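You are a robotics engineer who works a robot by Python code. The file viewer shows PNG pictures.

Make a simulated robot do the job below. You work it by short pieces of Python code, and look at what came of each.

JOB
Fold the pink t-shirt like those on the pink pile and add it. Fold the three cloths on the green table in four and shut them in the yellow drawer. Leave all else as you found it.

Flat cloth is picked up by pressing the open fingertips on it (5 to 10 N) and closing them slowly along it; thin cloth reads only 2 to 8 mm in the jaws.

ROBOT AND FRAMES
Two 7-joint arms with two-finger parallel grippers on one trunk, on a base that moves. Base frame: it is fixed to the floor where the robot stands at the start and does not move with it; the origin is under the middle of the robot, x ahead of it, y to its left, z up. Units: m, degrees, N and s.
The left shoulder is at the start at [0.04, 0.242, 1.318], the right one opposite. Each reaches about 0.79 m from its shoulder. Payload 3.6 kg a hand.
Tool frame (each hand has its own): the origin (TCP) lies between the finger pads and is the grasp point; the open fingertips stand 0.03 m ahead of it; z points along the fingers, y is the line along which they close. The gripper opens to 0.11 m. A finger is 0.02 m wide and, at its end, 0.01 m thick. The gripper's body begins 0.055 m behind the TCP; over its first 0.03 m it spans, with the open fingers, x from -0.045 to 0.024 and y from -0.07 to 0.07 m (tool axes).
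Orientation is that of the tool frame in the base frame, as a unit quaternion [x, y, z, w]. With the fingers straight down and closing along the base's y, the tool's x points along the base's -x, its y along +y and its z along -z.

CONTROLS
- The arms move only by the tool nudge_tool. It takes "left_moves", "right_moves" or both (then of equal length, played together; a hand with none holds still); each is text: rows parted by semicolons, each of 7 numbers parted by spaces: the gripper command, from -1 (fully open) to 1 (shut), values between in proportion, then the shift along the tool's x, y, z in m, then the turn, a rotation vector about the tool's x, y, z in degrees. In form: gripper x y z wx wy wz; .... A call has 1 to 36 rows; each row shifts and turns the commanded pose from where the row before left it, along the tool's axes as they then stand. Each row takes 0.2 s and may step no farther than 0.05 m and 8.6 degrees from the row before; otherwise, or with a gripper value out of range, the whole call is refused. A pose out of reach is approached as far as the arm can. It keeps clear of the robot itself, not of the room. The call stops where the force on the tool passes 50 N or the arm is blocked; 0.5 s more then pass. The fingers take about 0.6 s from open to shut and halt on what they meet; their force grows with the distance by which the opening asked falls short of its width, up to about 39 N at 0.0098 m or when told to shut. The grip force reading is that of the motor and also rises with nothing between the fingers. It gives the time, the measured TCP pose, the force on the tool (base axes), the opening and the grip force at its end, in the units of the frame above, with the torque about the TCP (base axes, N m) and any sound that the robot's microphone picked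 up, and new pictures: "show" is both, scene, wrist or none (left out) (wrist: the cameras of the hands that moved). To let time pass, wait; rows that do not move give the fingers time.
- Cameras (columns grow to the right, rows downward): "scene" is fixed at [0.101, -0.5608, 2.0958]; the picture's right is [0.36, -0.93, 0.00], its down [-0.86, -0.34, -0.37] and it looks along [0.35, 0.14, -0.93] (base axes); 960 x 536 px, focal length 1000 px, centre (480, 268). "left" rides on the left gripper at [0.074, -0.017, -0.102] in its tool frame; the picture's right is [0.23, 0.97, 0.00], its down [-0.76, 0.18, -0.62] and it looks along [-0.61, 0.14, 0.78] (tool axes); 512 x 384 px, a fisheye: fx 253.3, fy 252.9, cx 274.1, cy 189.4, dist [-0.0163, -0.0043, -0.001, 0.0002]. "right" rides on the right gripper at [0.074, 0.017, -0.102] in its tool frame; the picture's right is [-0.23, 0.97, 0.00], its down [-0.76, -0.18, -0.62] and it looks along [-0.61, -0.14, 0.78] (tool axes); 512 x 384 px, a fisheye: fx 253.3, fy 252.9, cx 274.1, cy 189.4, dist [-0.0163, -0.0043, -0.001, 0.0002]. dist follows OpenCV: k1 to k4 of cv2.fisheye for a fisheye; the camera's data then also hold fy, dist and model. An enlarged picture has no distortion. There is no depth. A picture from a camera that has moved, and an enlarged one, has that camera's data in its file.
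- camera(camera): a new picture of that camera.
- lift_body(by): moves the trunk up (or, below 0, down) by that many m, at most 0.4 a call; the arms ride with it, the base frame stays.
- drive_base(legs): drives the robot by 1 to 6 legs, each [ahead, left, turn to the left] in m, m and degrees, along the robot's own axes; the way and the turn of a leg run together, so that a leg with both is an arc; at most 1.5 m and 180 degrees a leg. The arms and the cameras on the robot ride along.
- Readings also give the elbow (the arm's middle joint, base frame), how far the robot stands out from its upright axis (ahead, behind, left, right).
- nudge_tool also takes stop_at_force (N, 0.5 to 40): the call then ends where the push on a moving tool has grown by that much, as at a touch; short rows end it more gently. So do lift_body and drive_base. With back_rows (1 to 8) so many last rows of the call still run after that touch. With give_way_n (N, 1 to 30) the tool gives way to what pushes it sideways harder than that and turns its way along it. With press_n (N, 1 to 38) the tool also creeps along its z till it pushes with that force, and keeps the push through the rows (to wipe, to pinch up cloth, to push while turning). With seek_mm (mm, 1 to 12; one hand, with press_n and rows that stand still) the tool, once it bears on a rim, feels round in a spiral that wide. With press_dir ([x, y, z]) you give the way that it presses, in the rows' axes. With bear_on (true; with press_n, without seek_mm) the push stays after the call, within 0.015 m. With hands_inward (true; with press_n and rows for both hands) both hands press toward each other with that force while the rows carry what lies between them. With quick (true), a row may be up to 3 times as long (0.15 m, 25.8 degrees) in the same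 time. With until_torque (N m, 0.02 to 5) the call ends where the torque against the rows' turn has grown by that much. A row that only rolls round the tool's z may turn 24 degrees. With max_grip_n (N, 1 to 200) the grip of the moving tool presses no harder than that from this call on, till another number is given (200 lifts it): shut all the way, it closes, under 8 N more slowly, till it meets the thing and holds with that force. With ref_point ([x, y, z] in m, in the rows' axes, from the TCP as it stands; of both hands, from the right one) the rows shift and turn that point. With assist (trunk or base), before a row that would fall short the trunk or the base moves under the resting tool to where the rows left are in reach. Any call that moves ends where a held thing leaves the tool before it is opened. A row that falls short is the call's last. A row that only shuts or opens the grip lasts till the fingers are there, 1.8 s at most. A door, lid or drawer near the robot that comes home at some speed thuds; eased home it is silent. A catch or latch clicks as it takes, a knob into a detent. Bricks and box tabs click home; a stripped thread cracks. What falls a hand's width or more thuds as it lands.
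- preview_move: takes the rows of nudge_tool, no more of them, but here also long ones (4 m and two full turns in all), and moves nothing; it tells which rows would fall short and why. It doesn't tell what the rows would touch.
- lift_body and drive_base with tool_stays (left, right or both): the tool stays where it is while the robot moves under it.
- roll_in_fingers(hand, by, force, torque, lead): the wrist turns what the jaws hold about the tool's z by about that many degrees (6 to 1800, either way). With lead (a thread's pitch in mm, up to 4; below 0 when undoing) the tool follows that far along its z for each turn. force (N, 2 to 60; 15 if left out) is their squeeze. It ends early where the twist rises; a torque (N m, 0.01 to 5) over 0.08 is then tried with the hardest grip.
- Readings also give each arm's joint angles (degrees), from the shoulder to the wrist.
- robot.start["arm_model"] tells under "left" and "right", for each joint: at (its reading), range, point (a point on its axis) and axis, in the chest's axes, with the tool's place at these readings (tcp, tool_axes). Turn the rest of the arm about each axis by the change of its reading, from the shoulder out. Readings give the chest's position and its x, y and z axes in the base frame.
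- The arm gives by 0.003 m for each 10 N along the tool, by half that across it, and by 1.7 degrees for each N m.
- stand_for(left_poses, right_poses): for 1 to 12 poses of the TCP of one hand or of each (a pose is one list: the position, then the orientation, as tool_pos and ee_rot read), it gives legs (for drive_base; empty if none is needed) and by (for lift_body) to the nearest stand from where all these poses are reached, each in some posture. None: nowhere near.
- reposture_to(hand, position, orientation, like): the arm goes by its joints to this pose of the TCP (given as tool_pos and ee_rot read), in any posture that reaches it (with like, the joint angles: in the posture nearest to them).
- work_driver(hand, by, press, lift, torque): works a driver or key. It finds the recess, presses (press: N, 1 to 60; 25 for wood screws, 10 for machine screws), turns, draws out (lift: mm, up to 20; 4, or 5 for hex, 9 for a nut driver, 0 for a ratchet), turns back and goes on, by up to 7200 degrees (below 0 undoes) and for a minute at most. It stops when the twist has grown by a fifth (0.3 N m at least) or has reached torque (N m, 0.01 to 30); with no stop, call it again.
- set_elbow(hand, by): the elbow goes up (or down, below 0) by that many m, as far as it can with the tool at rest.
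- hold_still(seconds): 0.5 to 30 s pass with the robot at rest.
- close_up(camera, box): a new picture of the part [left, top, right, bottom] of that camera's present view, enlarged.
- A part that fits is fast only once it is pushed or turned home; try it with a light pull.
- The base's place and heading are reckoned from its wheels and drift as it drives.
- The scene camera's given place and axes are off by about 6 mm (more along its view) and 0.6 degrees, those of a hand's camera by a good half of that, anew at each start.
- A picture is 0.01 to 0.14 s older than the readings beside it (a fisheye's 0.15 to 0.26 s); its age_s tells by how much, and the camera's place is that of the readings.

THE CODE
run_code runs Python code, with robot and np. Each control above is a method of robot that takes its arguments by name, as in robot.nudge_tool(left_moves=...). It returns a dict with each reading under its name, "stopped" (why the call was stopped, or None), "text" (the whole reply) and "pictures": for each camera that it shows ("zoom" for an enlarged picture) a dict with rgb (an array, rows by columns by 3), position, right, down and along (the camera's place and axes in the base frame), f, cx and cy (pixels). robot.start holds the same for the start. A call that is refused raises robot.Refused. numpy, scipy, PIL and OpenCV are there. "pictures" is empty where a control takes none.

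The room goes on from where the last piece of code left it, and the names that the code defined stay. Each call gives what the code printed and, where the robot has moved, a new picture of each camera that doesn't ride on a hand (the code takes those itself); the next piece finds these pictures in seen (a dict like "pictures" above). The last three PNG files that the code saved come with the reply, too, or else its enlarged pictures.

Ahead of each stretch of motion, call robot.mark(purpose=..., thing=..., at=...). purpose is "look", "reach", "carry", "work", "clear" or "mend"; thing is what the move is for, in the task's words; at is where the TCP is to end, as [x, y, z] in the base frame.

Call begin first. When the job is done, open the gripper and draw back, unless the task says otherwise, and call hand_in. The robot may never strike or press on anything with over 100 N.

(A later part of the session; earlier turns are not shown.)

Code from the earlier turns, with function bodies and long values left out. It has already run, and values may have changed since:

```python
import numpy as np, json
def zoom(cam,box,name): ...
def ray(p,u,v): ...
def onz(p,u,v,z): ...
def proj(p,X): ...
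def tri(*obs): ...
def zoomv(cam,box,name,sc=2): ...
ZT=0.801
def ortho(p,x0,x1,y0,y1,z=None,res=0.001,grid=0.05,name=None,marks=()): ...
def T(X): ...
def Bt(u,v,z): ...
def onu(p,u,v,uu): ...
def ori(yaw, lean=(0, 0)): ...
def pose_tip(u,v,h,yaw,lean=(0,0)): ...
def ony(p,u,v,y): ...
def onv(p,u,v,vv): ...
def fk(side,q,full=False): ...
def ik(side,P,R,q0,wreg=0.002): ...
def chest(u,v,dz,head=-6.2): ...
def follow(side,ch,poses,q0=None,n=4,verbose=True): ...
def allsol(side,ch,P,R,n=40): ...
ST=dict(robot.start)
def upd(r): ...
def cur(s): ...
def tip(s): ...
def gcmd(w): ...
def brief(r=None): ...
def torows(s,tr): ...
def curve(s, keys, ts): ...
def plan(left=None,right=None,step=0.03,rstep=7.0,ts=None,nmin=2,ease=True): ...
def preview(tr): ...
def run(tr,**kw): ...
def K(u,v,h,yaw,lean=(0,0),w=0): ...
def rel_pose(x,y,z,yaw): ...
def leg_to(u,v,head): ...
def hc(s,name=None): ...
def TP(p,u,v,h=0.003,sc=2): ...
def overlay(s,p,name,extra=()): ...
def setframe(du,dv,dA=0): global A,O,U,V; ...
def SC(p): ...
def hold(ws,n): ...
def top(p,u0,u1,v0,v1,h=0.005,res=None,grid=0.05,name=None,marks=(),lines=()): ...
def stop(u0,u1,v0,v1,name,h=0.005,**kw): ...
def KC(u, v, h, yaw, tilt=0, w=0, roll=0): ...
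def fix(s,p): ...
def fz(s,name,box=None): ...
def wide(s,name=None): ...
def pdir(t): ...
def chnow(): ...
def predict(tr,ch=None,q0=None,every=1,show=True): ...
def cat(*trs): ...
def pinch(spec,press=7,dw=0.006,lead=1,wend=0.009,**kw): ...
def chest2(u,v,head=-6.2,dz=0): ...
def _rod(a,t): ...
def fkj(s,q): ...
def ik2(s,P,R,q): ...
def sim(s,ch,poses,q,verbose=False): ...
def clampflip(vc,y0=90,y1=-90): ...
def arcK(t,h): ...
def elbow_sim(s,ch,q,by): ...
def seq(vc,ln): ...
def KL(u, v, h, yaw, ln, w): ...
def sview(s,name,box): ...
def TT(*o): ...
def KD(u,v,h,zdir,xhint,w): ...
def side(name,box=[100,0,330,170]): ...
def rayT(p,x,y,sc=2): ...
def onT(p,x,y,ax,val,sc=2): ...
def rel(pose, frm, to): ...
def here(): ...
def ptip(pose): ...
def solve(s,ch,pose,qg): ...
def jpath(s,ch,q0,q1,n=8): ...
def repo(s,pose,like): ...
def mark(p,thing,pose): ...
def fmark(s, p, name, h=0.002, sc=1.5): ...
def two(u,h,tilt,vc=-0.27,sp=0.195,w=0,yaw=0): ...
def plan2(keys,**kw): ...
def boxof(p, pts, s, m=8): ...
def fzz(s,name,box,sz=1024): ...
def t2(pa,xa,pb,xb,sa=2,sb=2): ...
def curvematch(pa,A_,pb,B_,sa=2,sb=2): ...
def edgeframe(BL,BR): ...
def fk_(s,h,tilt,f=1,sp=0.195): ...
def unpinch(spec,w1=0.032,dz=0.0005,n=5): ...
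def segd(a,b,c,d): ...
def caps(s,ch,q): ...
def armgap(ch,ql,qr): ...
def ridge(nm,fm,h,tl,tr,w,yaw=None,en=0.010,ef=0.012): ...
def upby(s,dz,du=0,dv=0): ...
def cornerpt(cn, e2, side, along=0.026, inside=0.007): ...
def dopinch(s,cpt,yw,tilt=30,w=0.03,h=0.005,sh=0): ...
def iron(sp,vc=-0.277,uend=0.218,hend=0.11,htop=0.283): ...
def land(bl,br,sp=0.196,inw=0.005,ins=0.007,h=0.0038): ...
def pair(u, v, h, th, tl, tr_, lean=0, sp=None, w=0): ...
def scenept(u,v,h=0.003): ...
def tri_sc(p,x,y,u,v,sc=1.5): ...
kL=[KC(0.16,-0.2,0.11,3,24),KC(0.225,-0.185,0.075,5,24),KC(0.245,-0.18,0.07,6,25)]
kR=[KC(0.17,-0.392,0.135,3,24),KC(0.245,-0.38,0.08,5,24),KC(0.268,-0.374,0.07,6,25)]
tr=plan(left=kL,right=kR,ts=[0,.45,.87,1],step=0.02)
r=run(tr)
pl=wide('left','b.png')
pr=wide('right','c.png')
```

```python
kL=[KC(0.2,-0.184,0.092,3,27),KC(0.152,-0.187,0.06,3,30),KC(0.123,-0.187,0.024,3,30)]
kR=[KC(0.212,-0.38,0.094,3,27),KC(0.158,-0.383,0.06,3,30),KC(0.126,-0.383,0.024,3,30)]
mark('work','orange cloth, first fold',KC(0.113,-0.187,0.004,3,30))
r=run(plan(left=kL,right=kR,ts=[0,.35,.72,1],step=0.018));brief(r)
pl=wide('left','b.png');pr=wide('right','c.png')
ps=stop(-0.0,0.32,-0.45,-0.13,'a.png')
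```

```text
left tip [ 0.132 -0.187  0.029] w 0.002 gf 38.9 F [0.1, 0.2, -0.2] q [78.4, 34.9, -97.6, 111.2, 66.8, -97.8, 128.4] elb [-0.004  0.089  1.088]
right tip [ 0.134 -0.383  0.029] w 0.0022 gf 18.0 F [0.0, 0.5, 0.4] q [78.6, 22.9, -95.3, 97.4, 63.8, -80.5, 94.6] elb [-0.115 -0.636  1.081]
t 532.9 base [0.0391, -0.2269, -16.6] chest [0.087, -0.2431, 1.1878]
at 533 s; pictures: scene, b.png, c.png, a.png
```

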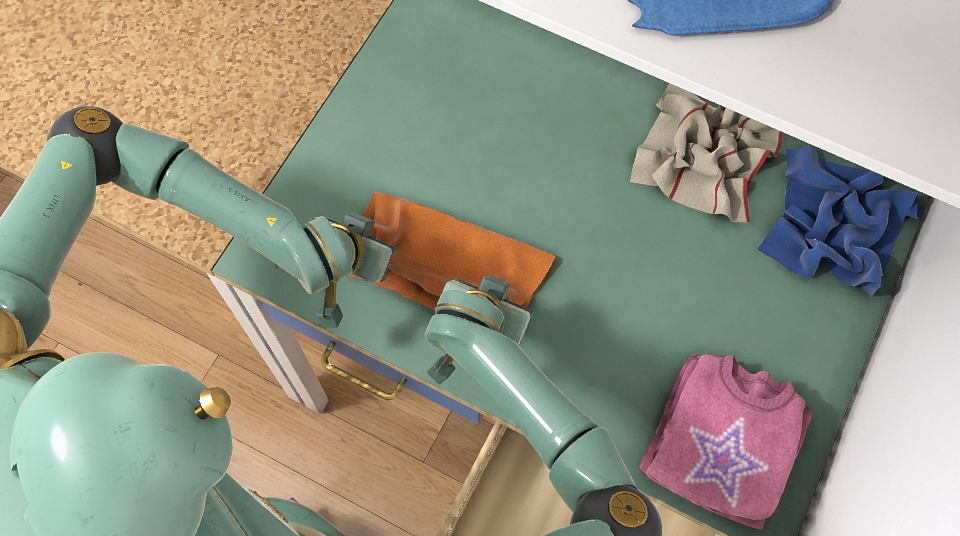

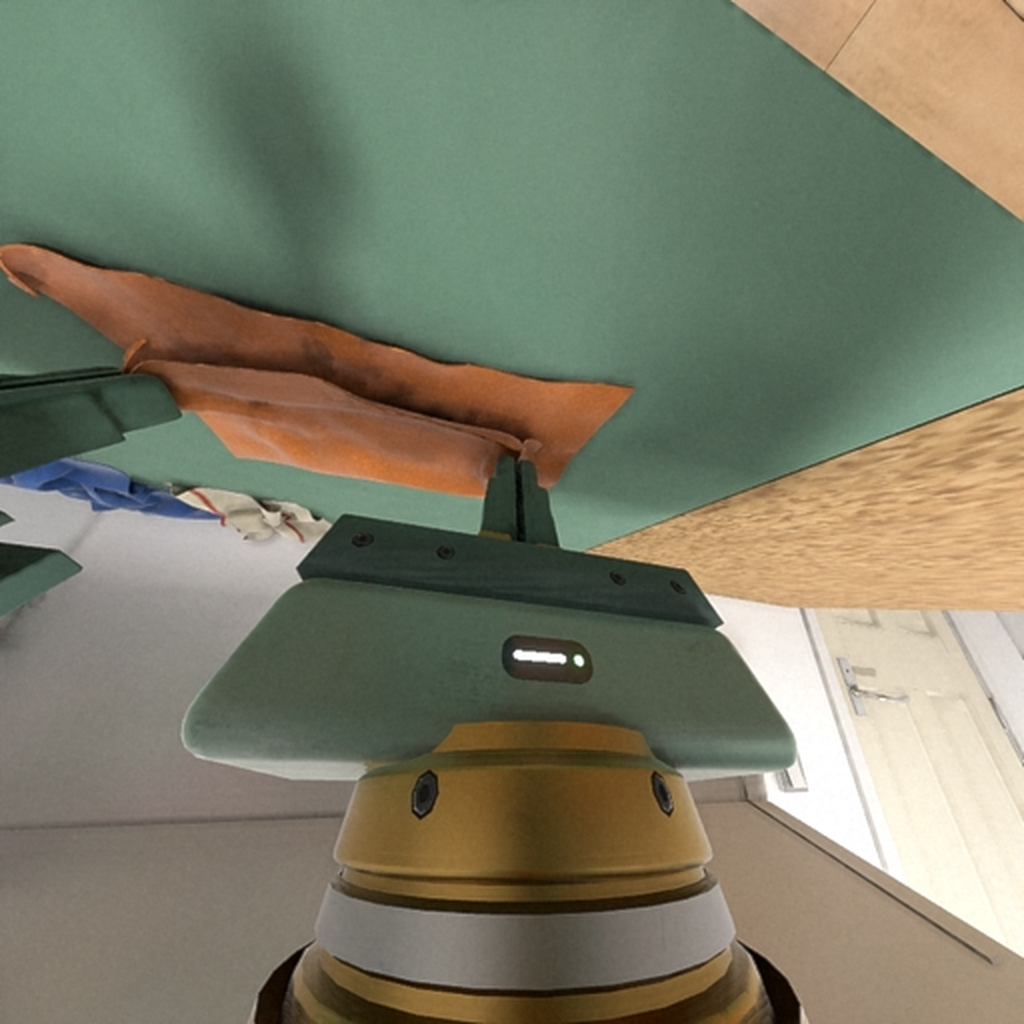

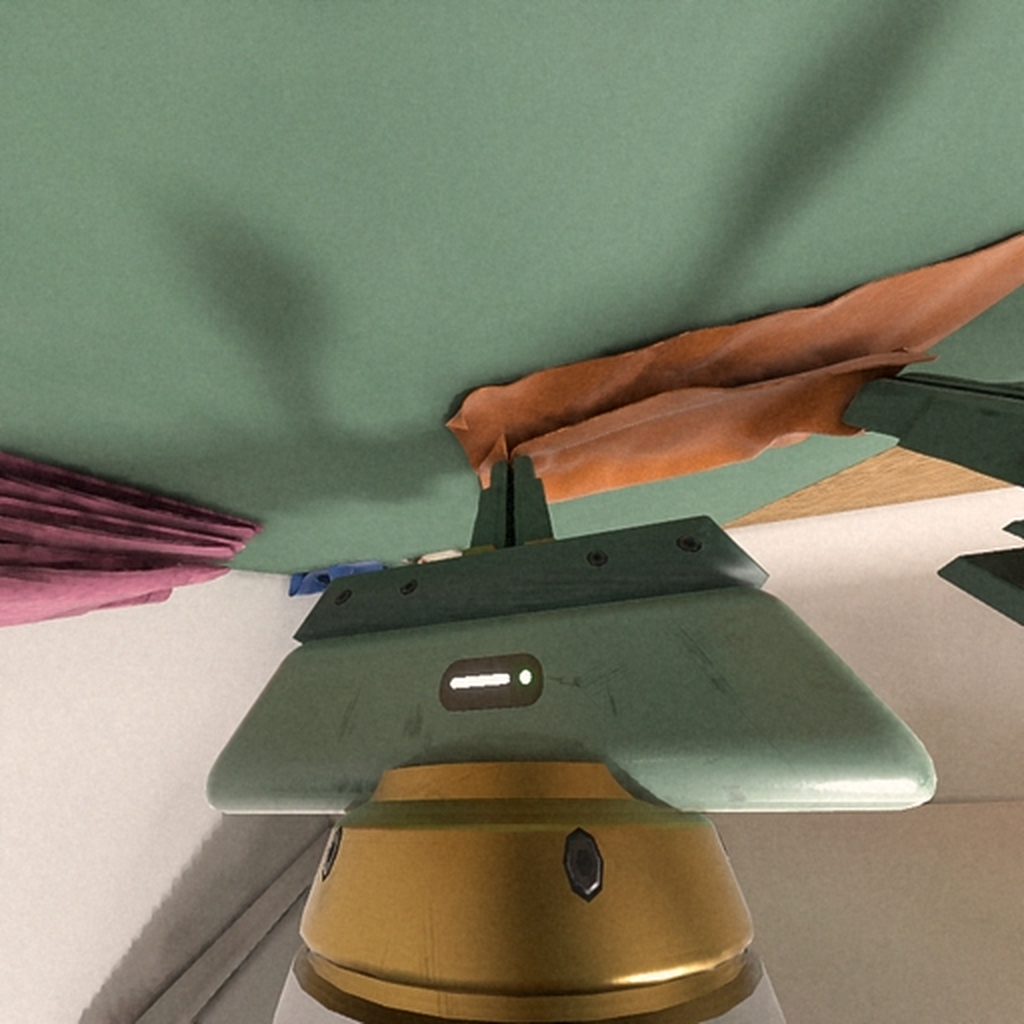

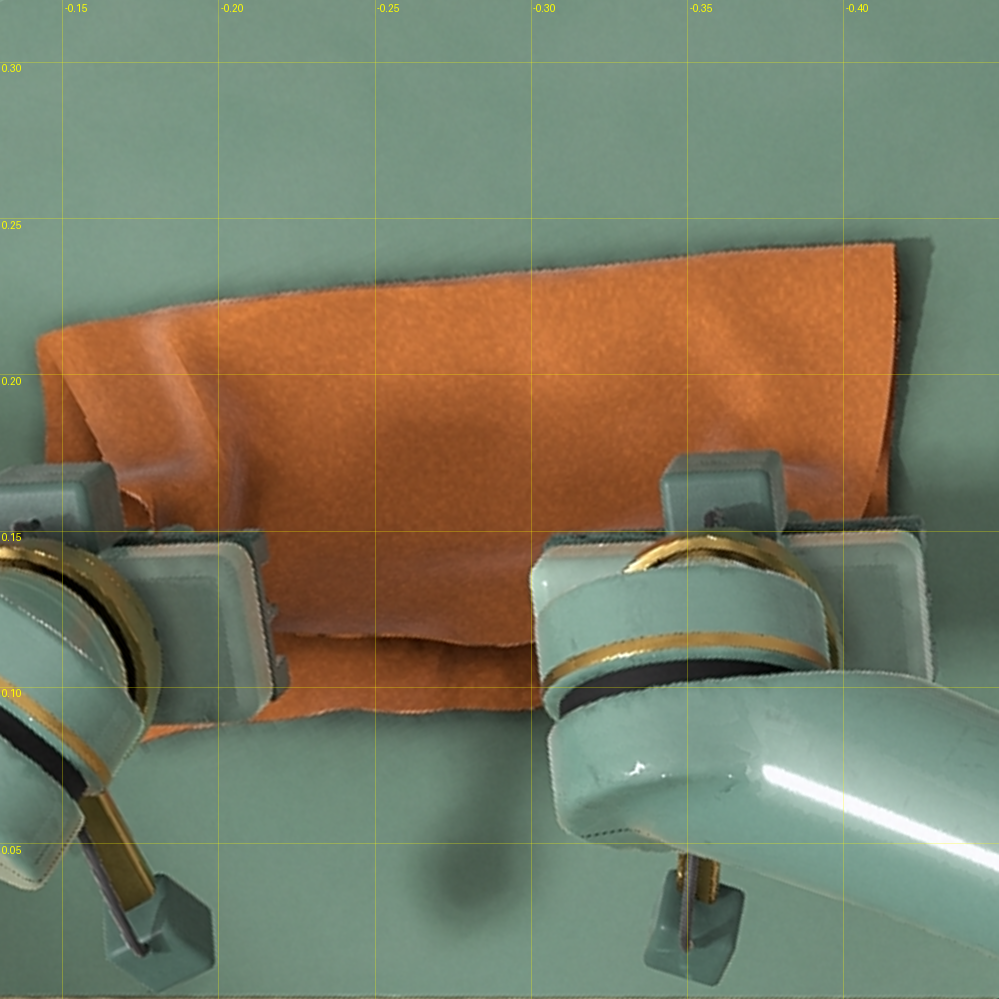

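```python
kL=[KC(0.116,-0.186,0.012,3,30),KC(0.112,-0.186,0.0045,3,30)]
kR=[KC(0.121,-0.383,0.012,3,30),KC(0.118,-0.383,0.0038,3,30)]
r=run(plan(left=kL,right=kR,nmin=3,ease=False));brief(r)
ps=stop(-0.0,0.32,-0.45,-0.13,'a.png')
p1=fz('left','b.png');p2=fz('right','c.png')
```

```text
left tip [ 0.12  -0.185  0.013] w 0.002 gf 38.9 F [-0.4, 0.9, 6.3] q [77.2, 34.3, -99.9, 111.4, 64.5, -97.5, 130.6] elb [-0.006  0.087  1.082]
right tip [ 0.127 -0.382  0.01 ] w 0.0022 gf 17.8 F [0.0, 0.4, 0.8] q [76.3, 22.8, -96.1, 96.7, 60.7, -79.0, 95.0] elb [-0.119 -0.634  1.07 ]
t 534.0 base [0.0391, -0.2269, -16.6] chest [0.0865, -0.2427, 1.1882]
at 534 s; pictures: scene, a.png, b.png, c.png
```

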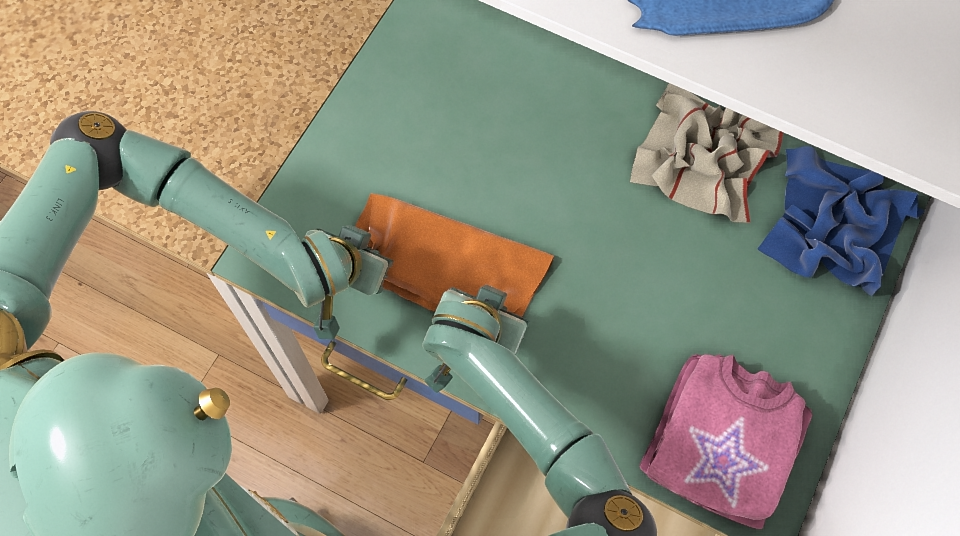

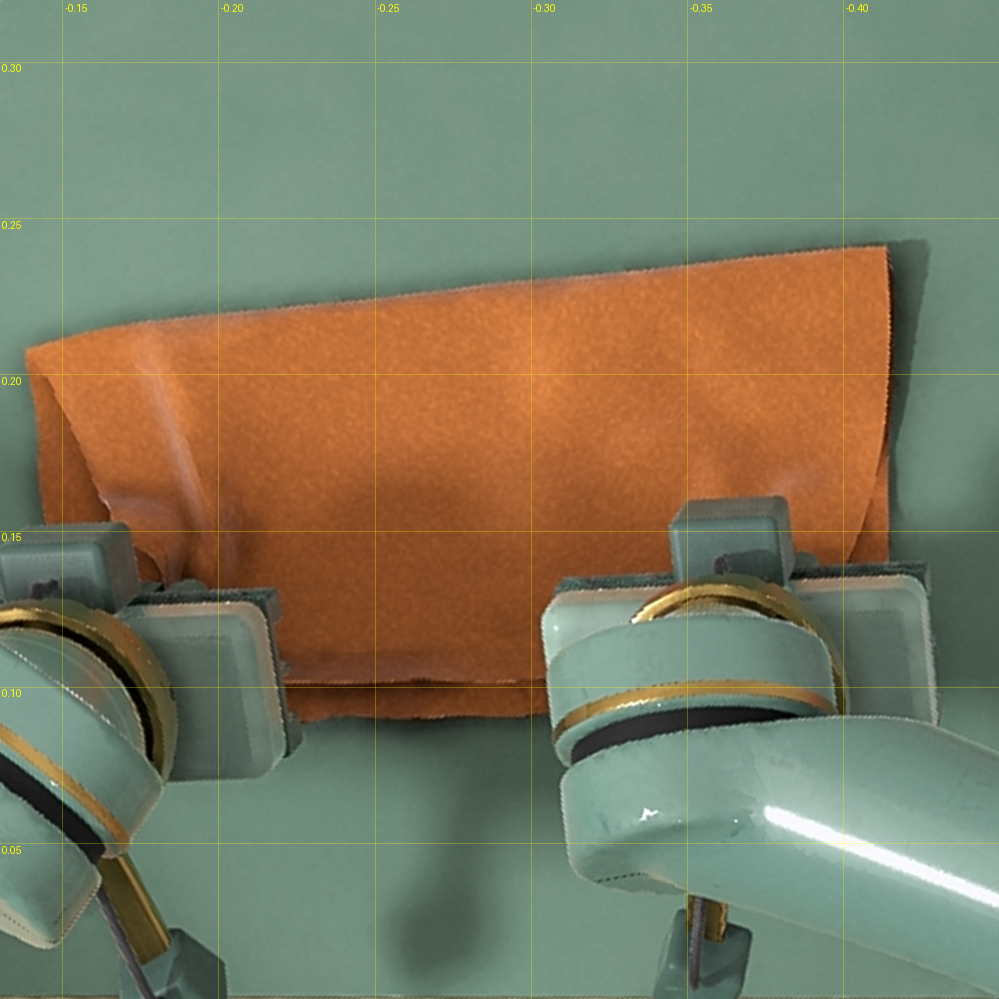

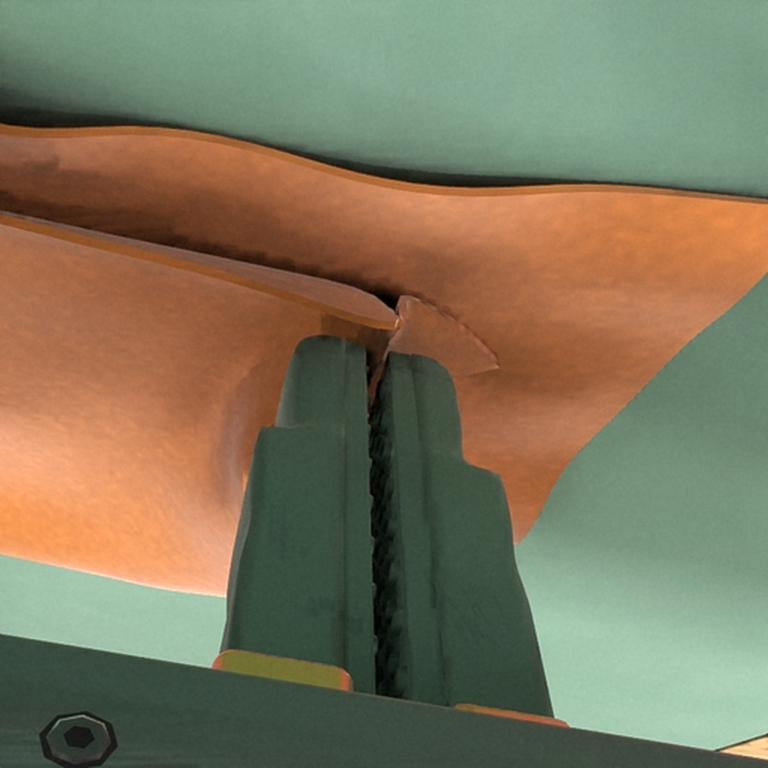

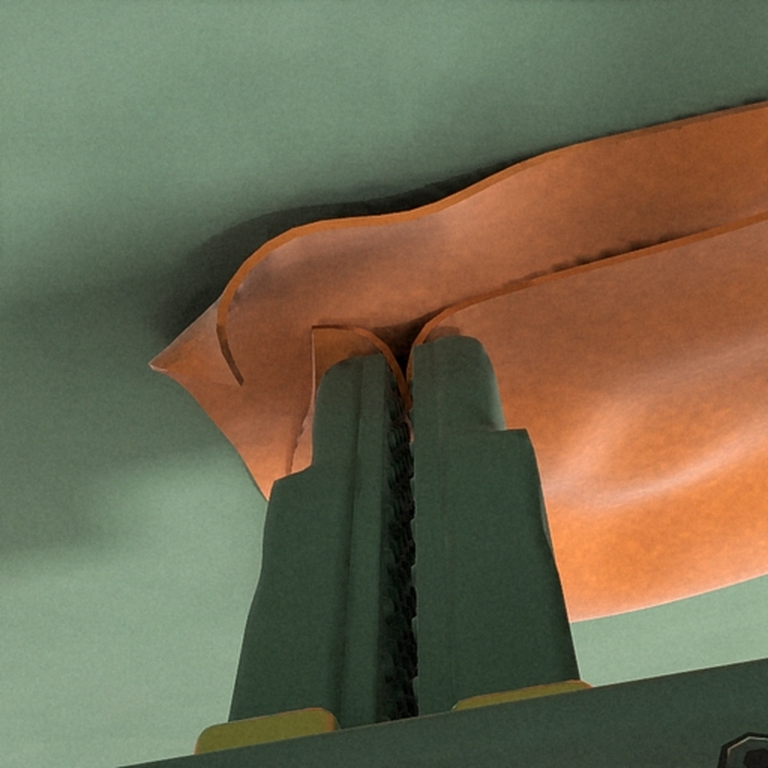

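```python
tr=unpinch({'right':-1});tr.update(unpinch({'left':1},dz=-0.0012))
mark('clear','orange cloth, first fold',KC(0.112,-0.17,0.03,3,30))
r=run(tr);brief(r)
p1=fz('left','b.png');p2=fz('right','c.png')
ch=chnow()
kL=[KC(0.108,-0.168,0.035,0,27,0.032),KC(0.17,-0.17,0.07,-90,10,0.04),KC(0.215,-0.24,0.06,-160,2,0.045),KC(0.21,-0.276,0.025,-177,0,0.045)]
kR=[KC(0.114,-0.4,0.035,3,30,0.032),KC(0.09,-0.38,0.05,3,24,0.04),KC(0.088,-0.315,0.04,3,18,0.05),KC(0.095,-0.283,0.02,3,16,0.052)]
tr=plan(left=kL,right=kR,ts=[0,.1,.5,.85,1],step=0.03,rstep=8)
Q={s:np.array(ST[s+'_joint angles']) for s in tr};g=[]
for i in range(len(tr['left'])):
    for s in tr: Q[s],inf=sim(s,ch,[tr[s][i]],Q[s])
    g.append(armgap(ch,Q['left'],Q['right']))
print(min(g),g[-1],len(g))
for s in tr: print(s,sim(s,ch,tr[s],np.array(ST[s+'_joint angles'])))
```

```text
left tip [ 0.119 -0.17   0.01 ] w 0.0322 gf 0.0 F [0.0, 0.2, -0.3] q [76.8, 37.0, -100.0, 113.0, 63.3, -96.4, 129.6] elb [-0.011  0.101  1.083]
right tip [ 0.128 -0.398  0.009] w 0.0325 gf 0.1 F [0.0, 0.3, 0.7] q [76.2, 25.1, -95.9, 97.4, 60.5, -77.6, 93.2] elb [-0.125 -0.645  1.071]
t 535.4 base [0.0391, -0.2269, -16.6] chest [0.0869, -0.2428, 1.1881]
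(np.float64(0.039), 'fore', 'wrist') (np.float64(0.039), 'fore', 'wrist') 25
left (array([ 82.2783786 ,   5.54175339, -86.2925792 ,  46.4939759 , 106.0836499 , -96.55416361, -95.52902118]), {'step': 12, 'margin': 27, 'err': np.float64(0.0), 'elbv': np.float64(-0.07), 'path': 226})
right (array([ 80.35600801,   4.84741705, -95.10198007,  83.36437629,  84.20219131, -90.2244031 ,  96.60643066]), {'step': 5, 'margin': 28, 'err': np.float64(0.0), 'elbv': np.float64(-0.655), 'path': 38})
at 535 s; pictures: scene, b.png, c.png
```

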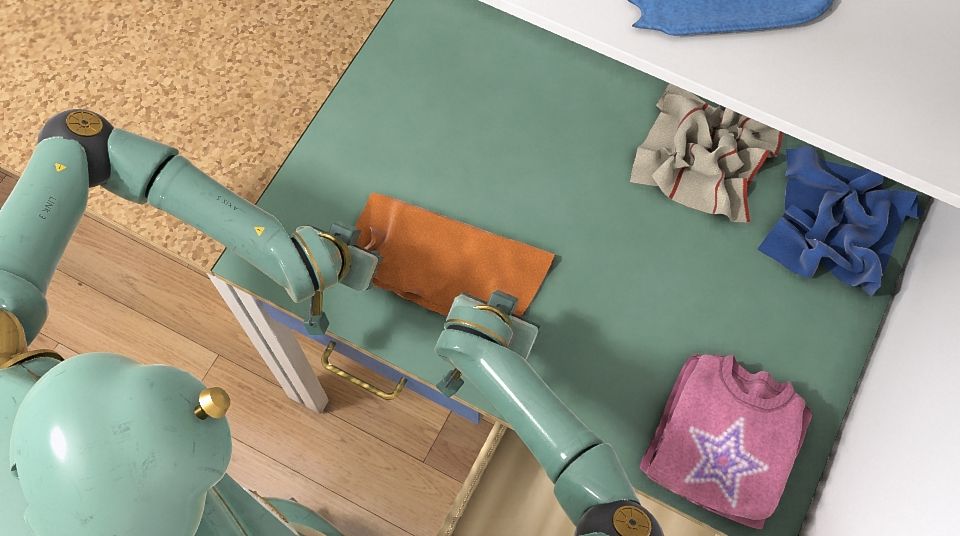

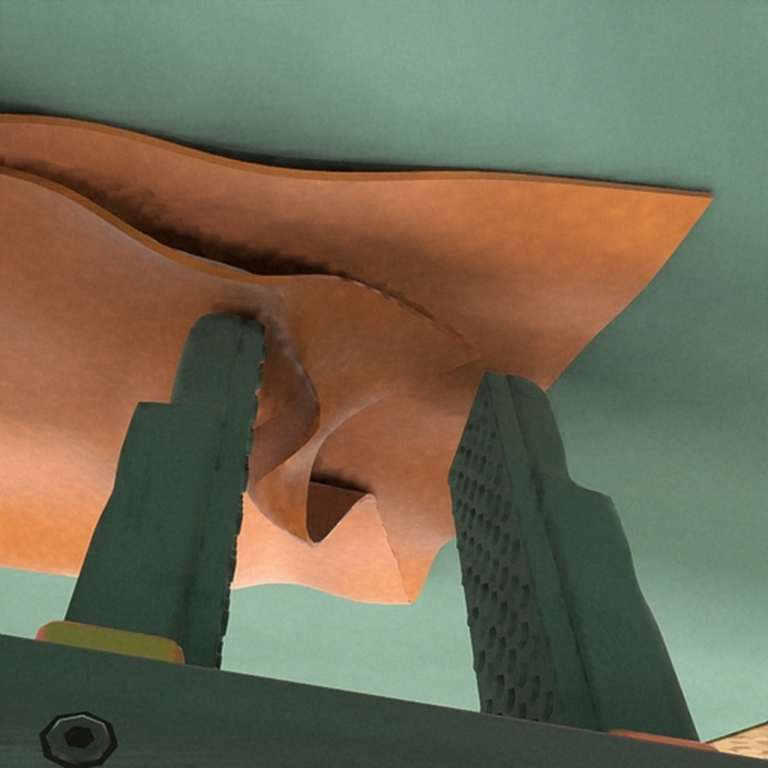

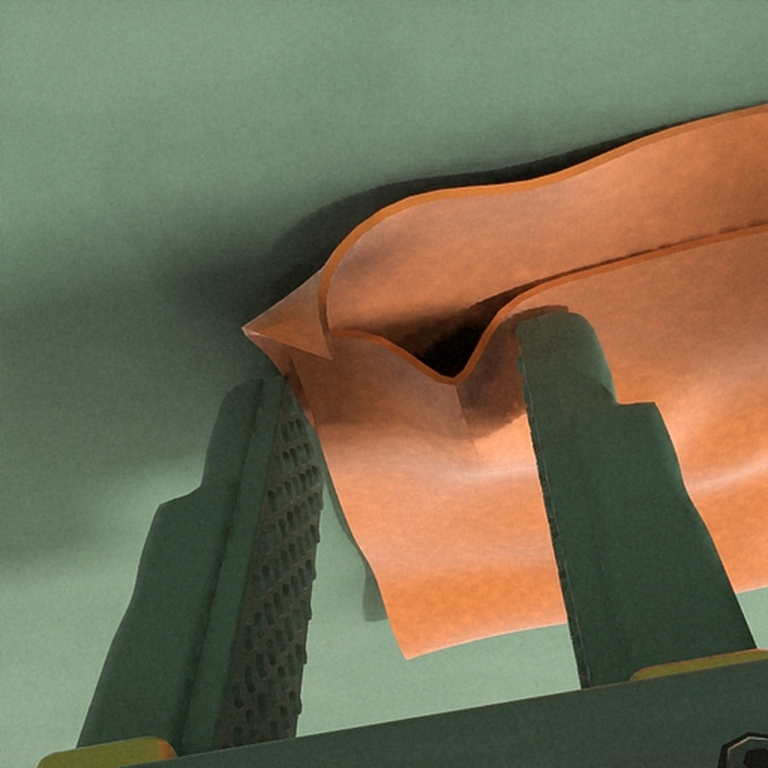

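```python
ps=stop(0.03,0.28,-0.40,-0.15,'a.png',grid=0.02)
print('BL',TP(p1,712,196,0.002,1.5),'TL',TP(p1,480,358,0.004,1.5),'top hem',TP(p1,250,275,0.006,1.5),TP(p1,0,170,0.005,1.5),'bot',TP(p1,0,116,0.004,1.5))
print('TR',TP(p2,335,335,0.004,1.5),TP(p2,767,228,0.004,1.5),TP(p2,767,108,0.002,1.5))
```

```text
BL [ 0.072 -0.141] TL [ 0.11  -0.155] top hem [ 0.102 -0.191] [ 0.095 -0.223] bot [ 0.088 -0.222]
TR [ 0.111 -0.404] [ 0.105 -0.347] [ 0.087 -0.35 ]
at 535 s; pictures: a.png
```

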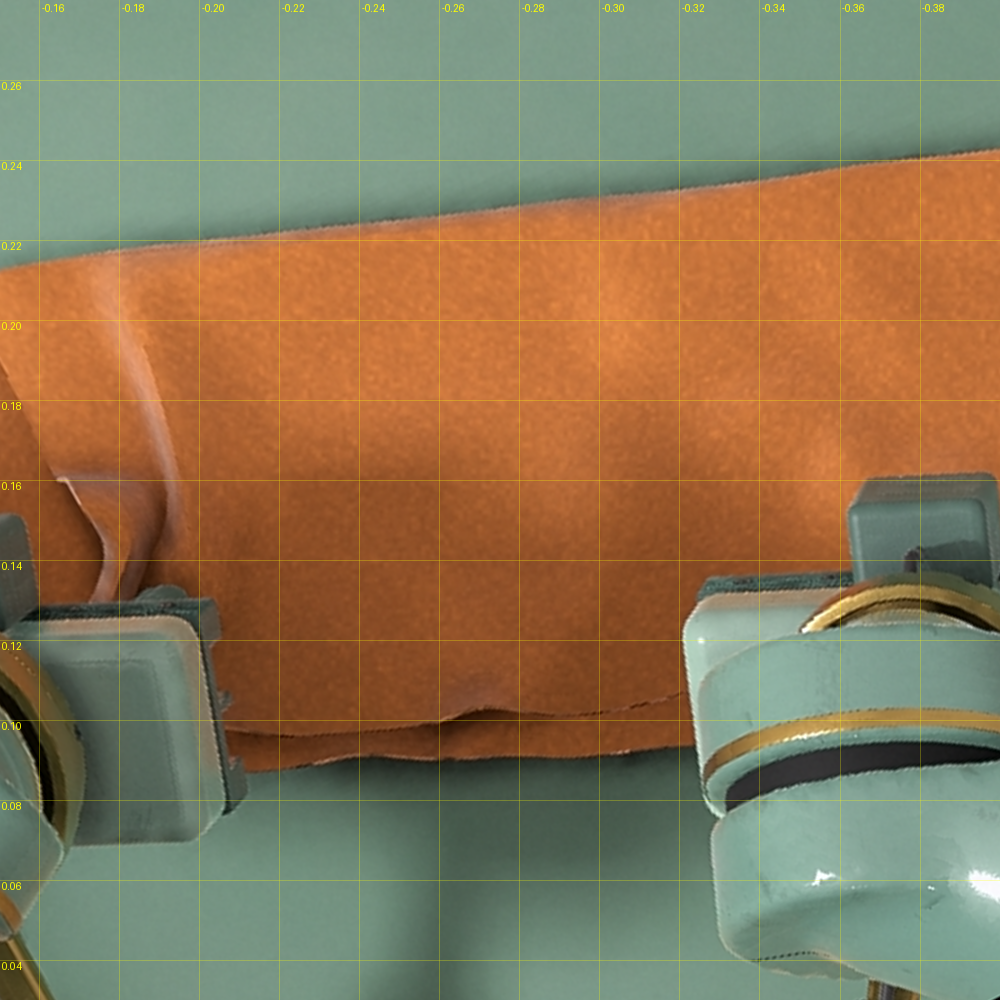

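```python
kL=[KC(0.107,-0.168,0.035,0,27,0.032),KC(0.17,-0.17,0.07,-90,10,0.04),KC(0.215,-0.24,0.06,-160,2,0.042),KC(0.209,-0.274,0.025,-176,0,0.042)]
kR=[KC(0.114,-0.4,0.035,3,30,0.032),KC(0.09,-0.38,0.05,3,24,0.04),KC(0.088,-0.315,0.04,3,18,0.048),KC(0.095,-0.281,0.02,3,16,0.05)]
mark('reach','orange cloth, middle of the strip',kR[-1])
r=run(plan(left=kL,right=kR,ts=[0,.1,.5,.85,1],step=0.03,rstep=8));brief(r)
p1=fz('left','b.png');fmark('left',p1,'b.png');p2=fz('right','c.png');fmark('right',p2,'c.png')
ps=stop(0.0,0.32,-0.44,-0.12,'a.png')
```

```text
left tip [ 0.21  -0.273  0.025] w 0.0412 gf 0.0 F [0.2, 0.4, -0.3] q [81.1, 6.1, -83.5, 47.4, 104.1, -98.3, -93.4] elb [ 0.013 -0.067  1.096]
right tip [ 0.105 -0.28   0.023] w 0.0504 gf 0.1 F [0.1, 0.1, 0.8] q [80.4, 4.3, -95.3, 83.1, 84.0, -90.5, 97.2] elb [-0.079 -0.54   1.086]
t 540.9 base [0.0391, -0.227, -16.6] chest [0.087, -0.2429, 1.1883]
at 541 s; pictures: scene, b.png, c.png, a.png
```

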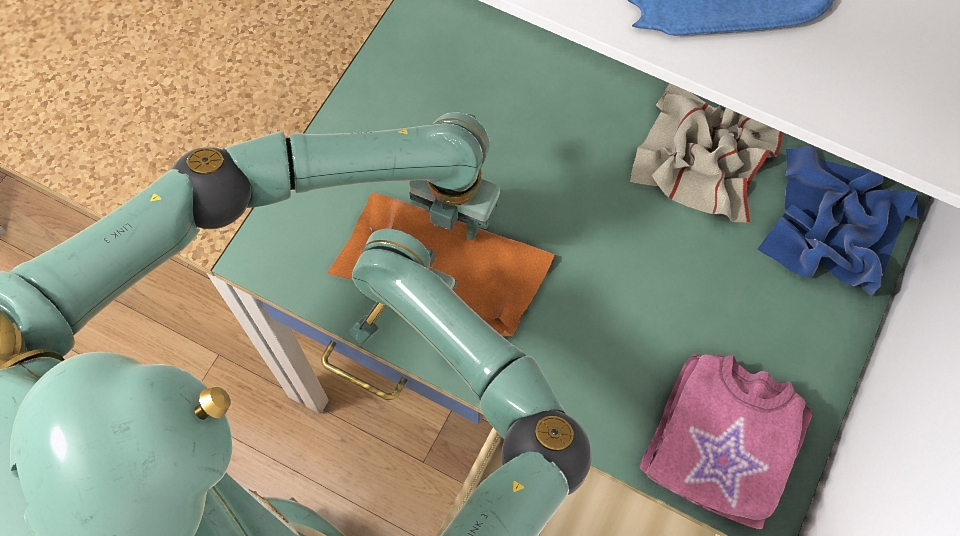

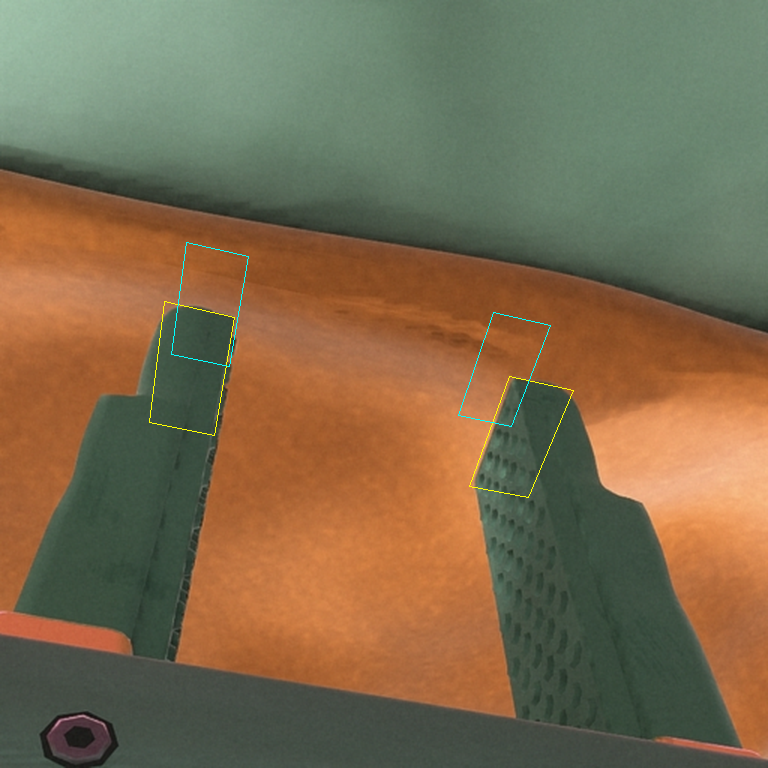

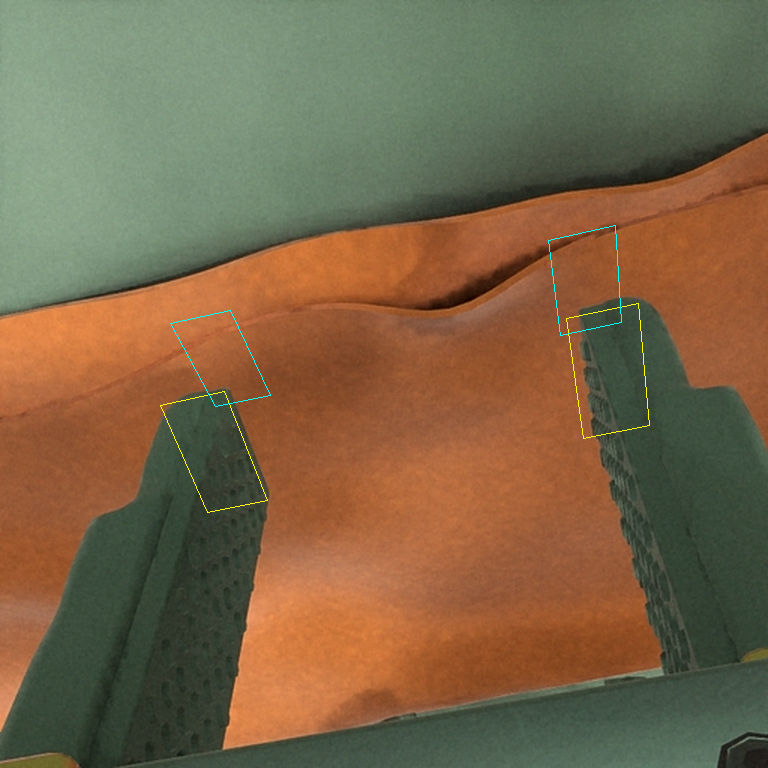

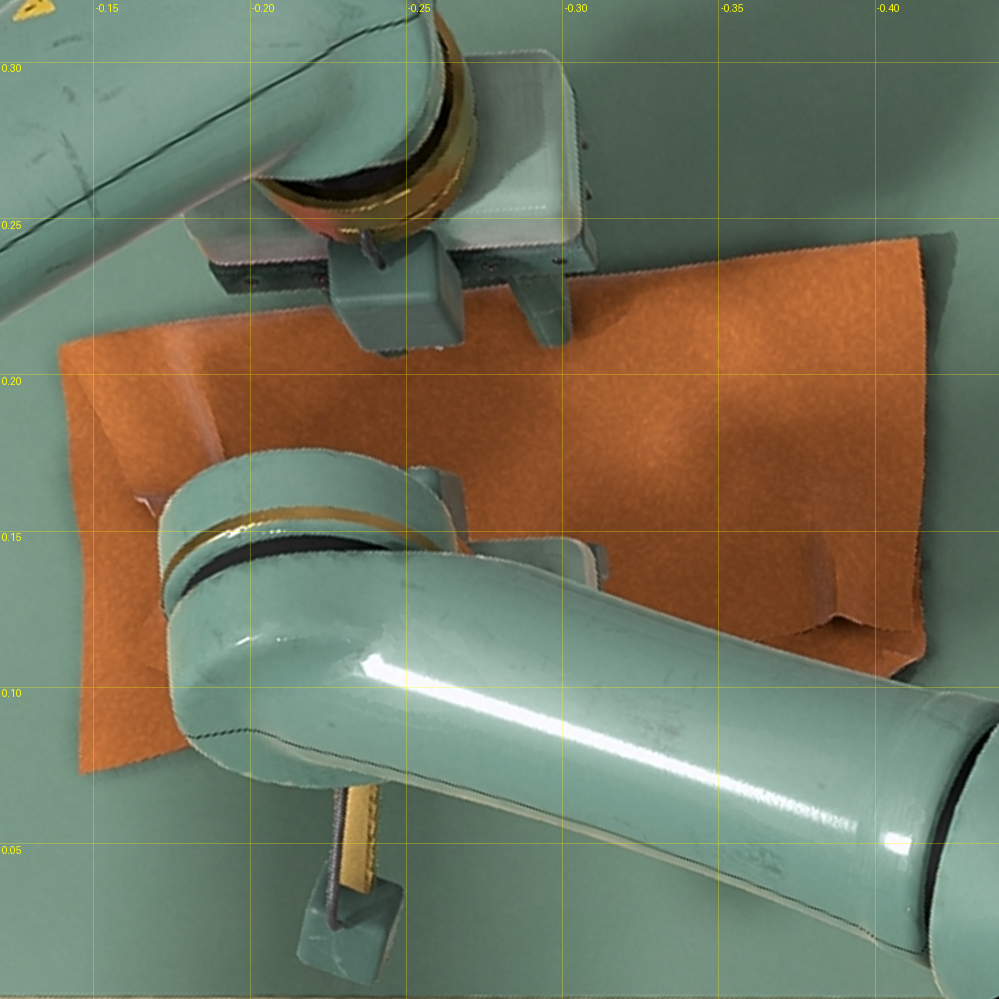

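```python
kL=[KC(0.209,-0.274,0.005,-176,0,0.048)]
kR=[KC(0.092,-0.281,0.003,3,20,0.05)]
r=run(plan(left=kL,right=kR,nmin=3,ease=False));brief(r)
p1=fz('left','b.png');fmark('left',p1,'b.png');p2=fz('right','c.png');fmark('right',p2,'c.png')
```

```text
left tip [ 0.21  -0.274  0.006] w 0.0482 gf 0.0 F [0.0, 0.6, 0.0] q [80.5, 5.1, -86.4, 44.7, 104.2, -94.0, -96.8] elb [ 0.011 -0.072  1.09 ]
right tip [ 0.102 -0.281  0.006] w 0.0504 gf 0.2 F [0.2, 0.1, 0.5] q [78.3, 5.6, -96.9, 85.7, 76.8, -87.5, 99.1] elb [-0.085 -0.546  1.074]
t 542.0 base [0.0391, -0.2269, -16.6] chest [0.0871, -0.243, 1.1879]
at 542 s; pictures: scene, b.png, c.png
```

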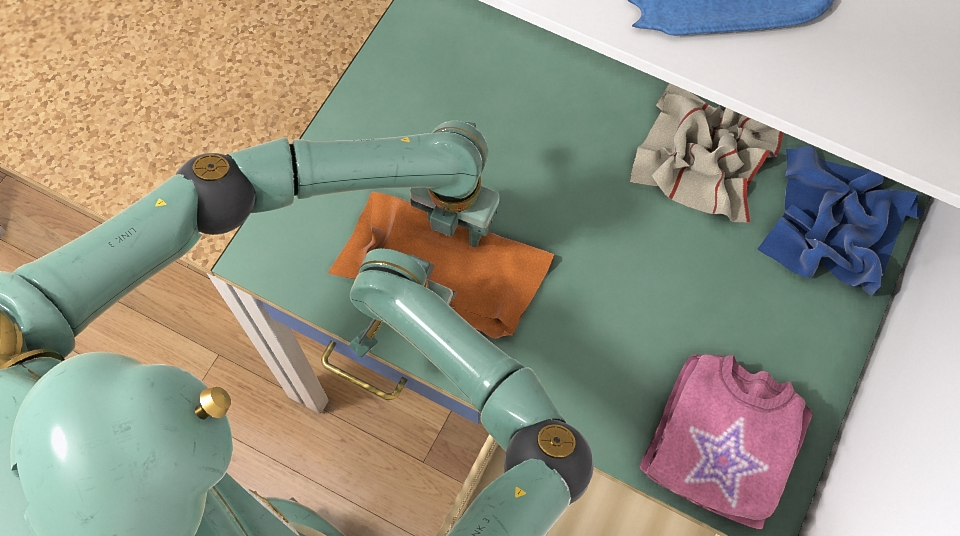

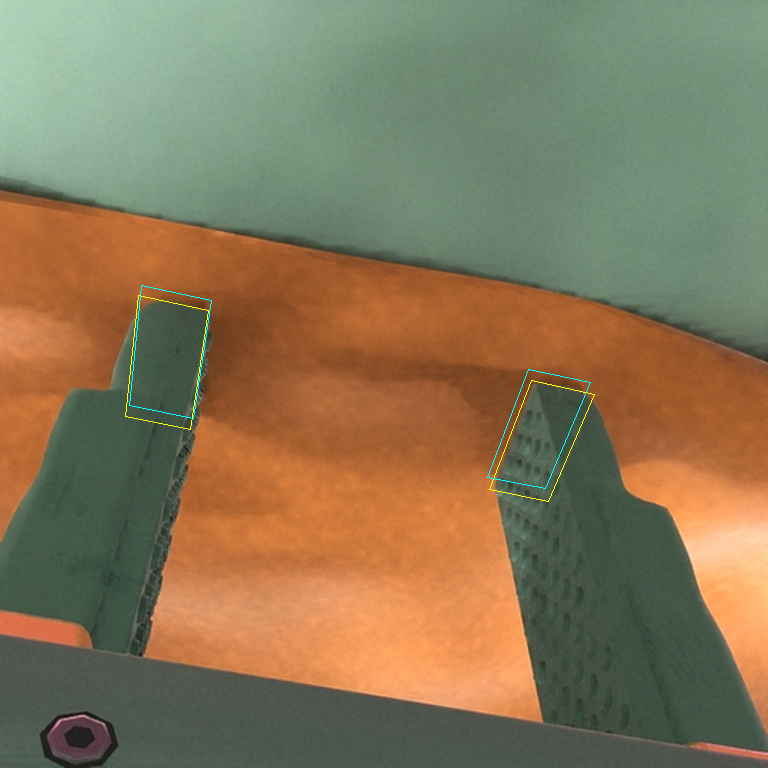

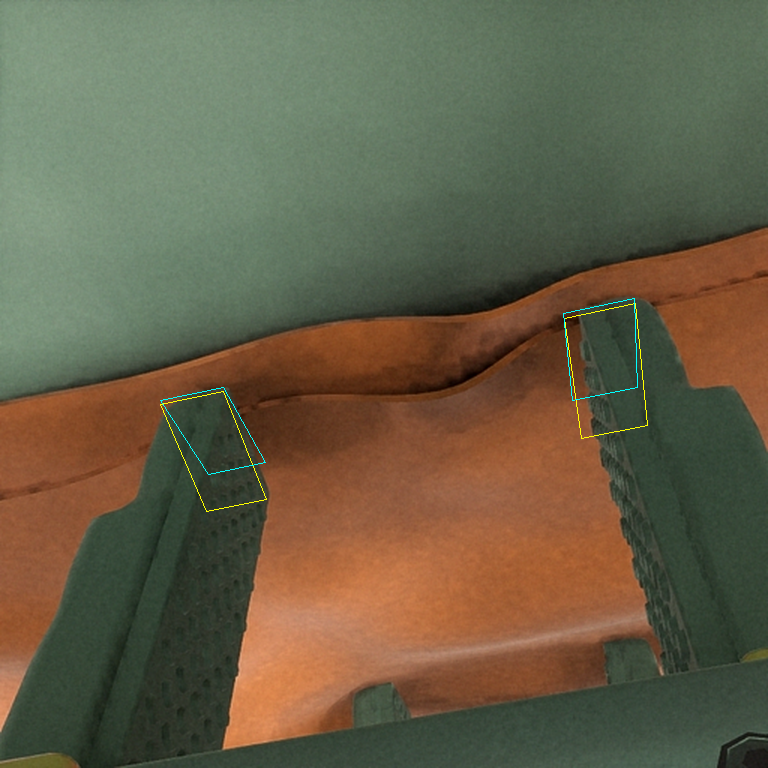

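```python
mark('work','orange cloth, part the hems',KC(0.09,-0.281,0.001,3,24,0.05))
r=run(plan(left=[KC(0.208,-0.274,0.004,-176,0,0.048)],right=[KC(0.0895,-0.281,0.0022,3,24,0.05)],nmin=2,ease=False))
tr=hold({'left':0.048,'right':0.05},1)
tr['left']+=[upby('left',0,du=0.0023*k) for k in(1,2,3)];tr['right']*=4
r=run(tr,press_n=2.5,press_dir=pdir(10));brief(r)
p1=fz('left','b.png');fmark('left',p1,'b.png');p2=fz('right','c.png');fmark('right',p2,'c.png')
```

```text
left tip [ 0.214 -0.273  0.004] w 0.0482 gf 0.0 F [-1.4, 0.6, 1.2] q [80.4, 3.4, -85.9, 40.8, 104.2, -94.1, -98.8] elb [ 0.009 -0.081  1.09 ]
right tip [ 0.099 -0.279  0.005] w 0.0504 gf 0.0 F [0.2, 0.0, 3.5] q [78.3, 6.1, -99.2, 88.9, 71.1, -86.6, 104.1] elb [-0.085 -0.549  1.073]
t 544.0 base [0.0391, -0.2269, -16.6] chest [0.0864, -0.243, 1.1877]
at 544 s; pictures: scene, b.png, c.png
```

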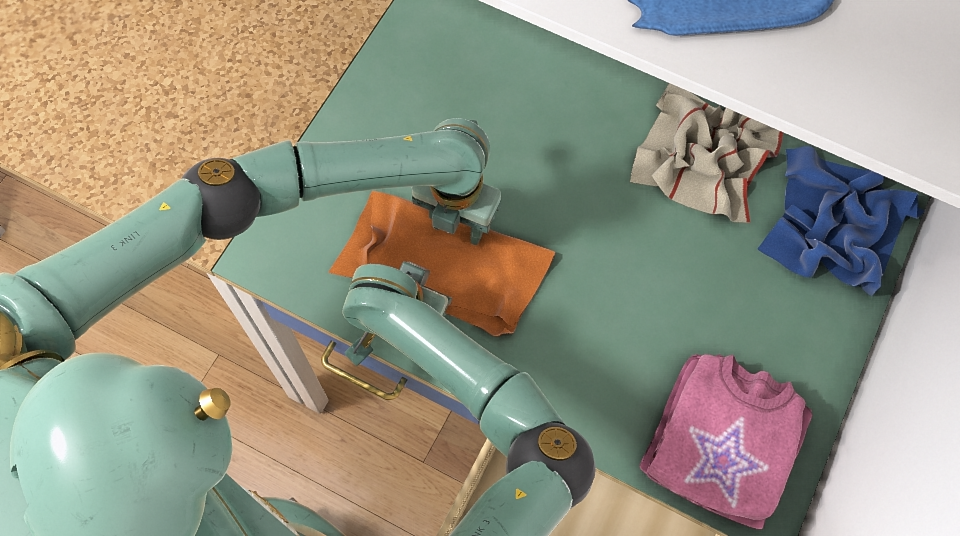

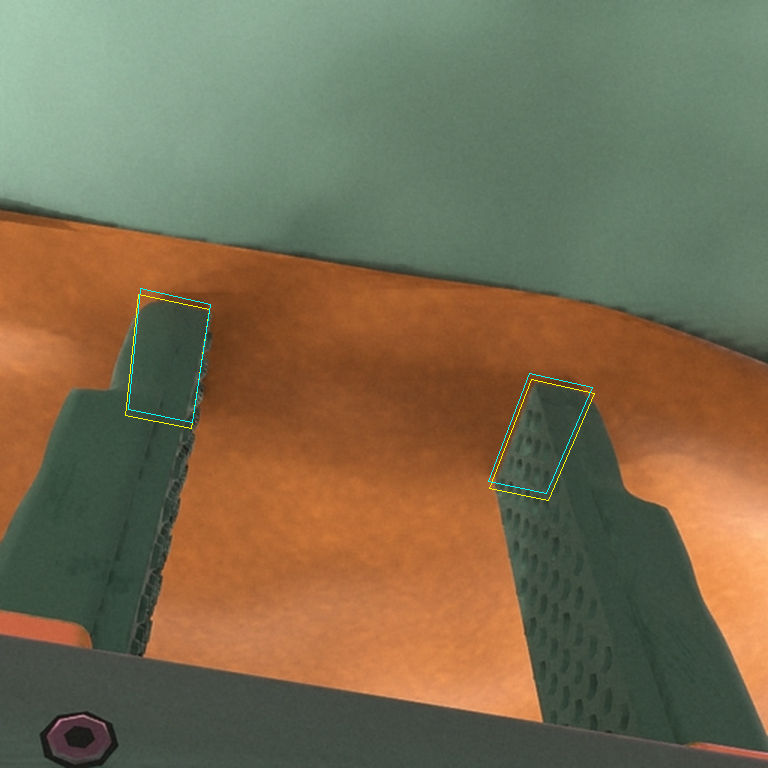

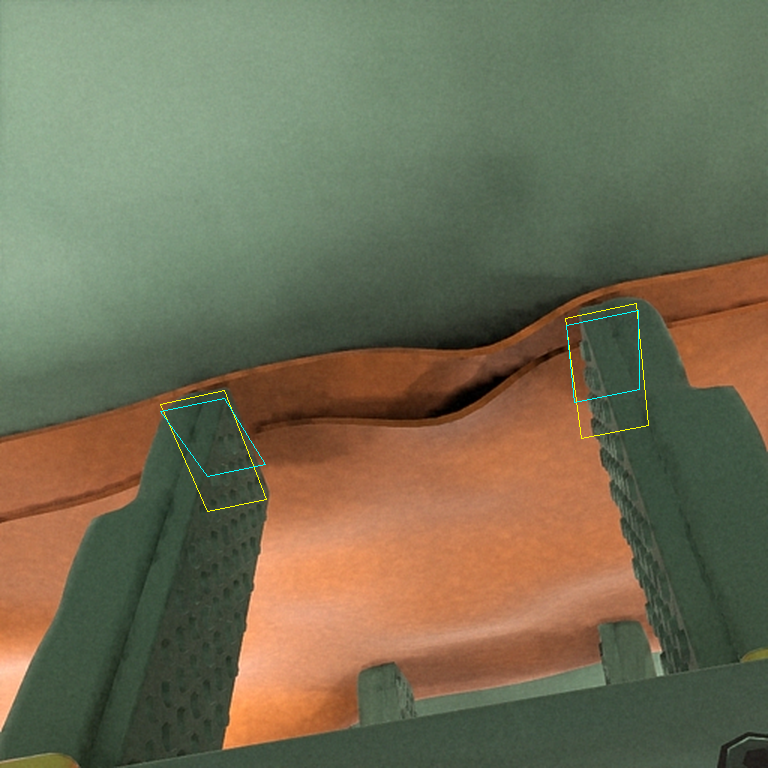

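```python
def relf(s,p,x,y,h,sc=1.5):
    # pixel -> (depth beyond the fingertips' contact corner, sideways), mm
    P,R=cur(s);X=onz(p,x/sc,y/sc,ZT+h);c=P+R@np.array([0.01,0,0.03]);f=-R[:,0].copy();f[2]=0;f/=np.linalg.norm(f)
    return np.round(1000*np.array([(X-c)@f,(X-c)@R[:,1]]),1)
for n_,x,y,h in(('bot R',190,386,0.0015),('top R',135,478,0.003),('top R',262,427,0.003),('bot L',615,285,0.0015),('top L',575,345,0.003),('top L',675,322,0.003),('finger R',205,395,0.0015),('finger L',620,298,0.0015)):
    print(n_,relf('right',p2,x,y,h))
P,R=cur('right');print(T(P+R@np.array([0.01,0,0.03])),ZT)
```

```text
bot R [ -3.6 -29. ]
top R [ 13.5 -45.5]
top R [  7.2 -21.9]
bot L [-5.6 32.2]
top L [ 3.2 26. ]
top L [ 2.8 40. ]
finger R [ -1.  -27.8]
finger L [-2.8 32.8]
[ 0.09  -0.28   0.802] 0.801
at 544 s; pictures: none, as the robot has not moved
```

```python
mark('work','orange cloth, pinch the middle for the second fold',KC(0.092,-0.281,0.001,6.5,26,0))
kl=(*cur('left'),0.048)
r=run(plan(left=[kl,kl,kl],right=[KC(0.0902,-0.2805,0.004,4,25,0.05),KC(0.0918,-0.2805,0.004,6.5,26,0.05),KC(0.0918,-0.2805,0.0018,6.5,26,0.05)],nmin=3,ease=False))
r=run(hold({'left':0.048,'right':0.05},2),press_n=7,press_dir=pdir(11));brief(r)
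p2=fz('right','a.png');fmark('right',p2,'a.png')
r=pinch({'left':0,'right':0},press=7,press_dir=pdir(11));brief(r)
p1=fz('left','b.png');p2=fz('right','c.png')
```

```text
left tip [ 0.214 -0.274  0.004] w 0.0482 gf 0.1 F [-1.2, 1.7, 5.9] q [80.4, 3.2, -85.9, 40.2, 104.0, -93.8, -99.1] elb [ 0.008 -0.082  1.09 ]
right tip [ 0.1   -0.28   0.005] w 0.0504 gf 0.1 F [-0.4, -0.6, 5.4] q [77.9, 7.6, -99.7, 90.8, 67.5, -84.1, 101.1] elb [-0.088 -0.557  1.071]
t 545.8 base [0.0391, -0.2269, -16.6] chest [0.0857, -0.2427, 1.1877]
left tip [ 0.214 -0.274  0.004] w 0.0056 gf 9.6 F [-0.3, -0.3, 7.0] q [80.3, 3.5, -85.7, 41.0, 103.6, -93.6, -98.8] elb [ 0.009 -0.081  1.09 ]
right tip [ 0.101 -0.279  0.005] w 0.002 gf 39.0 F [0.1, -0.5, 7.5] q [77.8, 7.1, -99.4, 90.3, 67.5, -84.8, 101.2] elb [-0.088 -0.554  1.07 ]
t 558.8 base [0.0391, -0.227, -16.6] chest [0.0857, -0.2428, 1.1876]
at 559 s; pictures: scene, a.png, b.png, c.png
```

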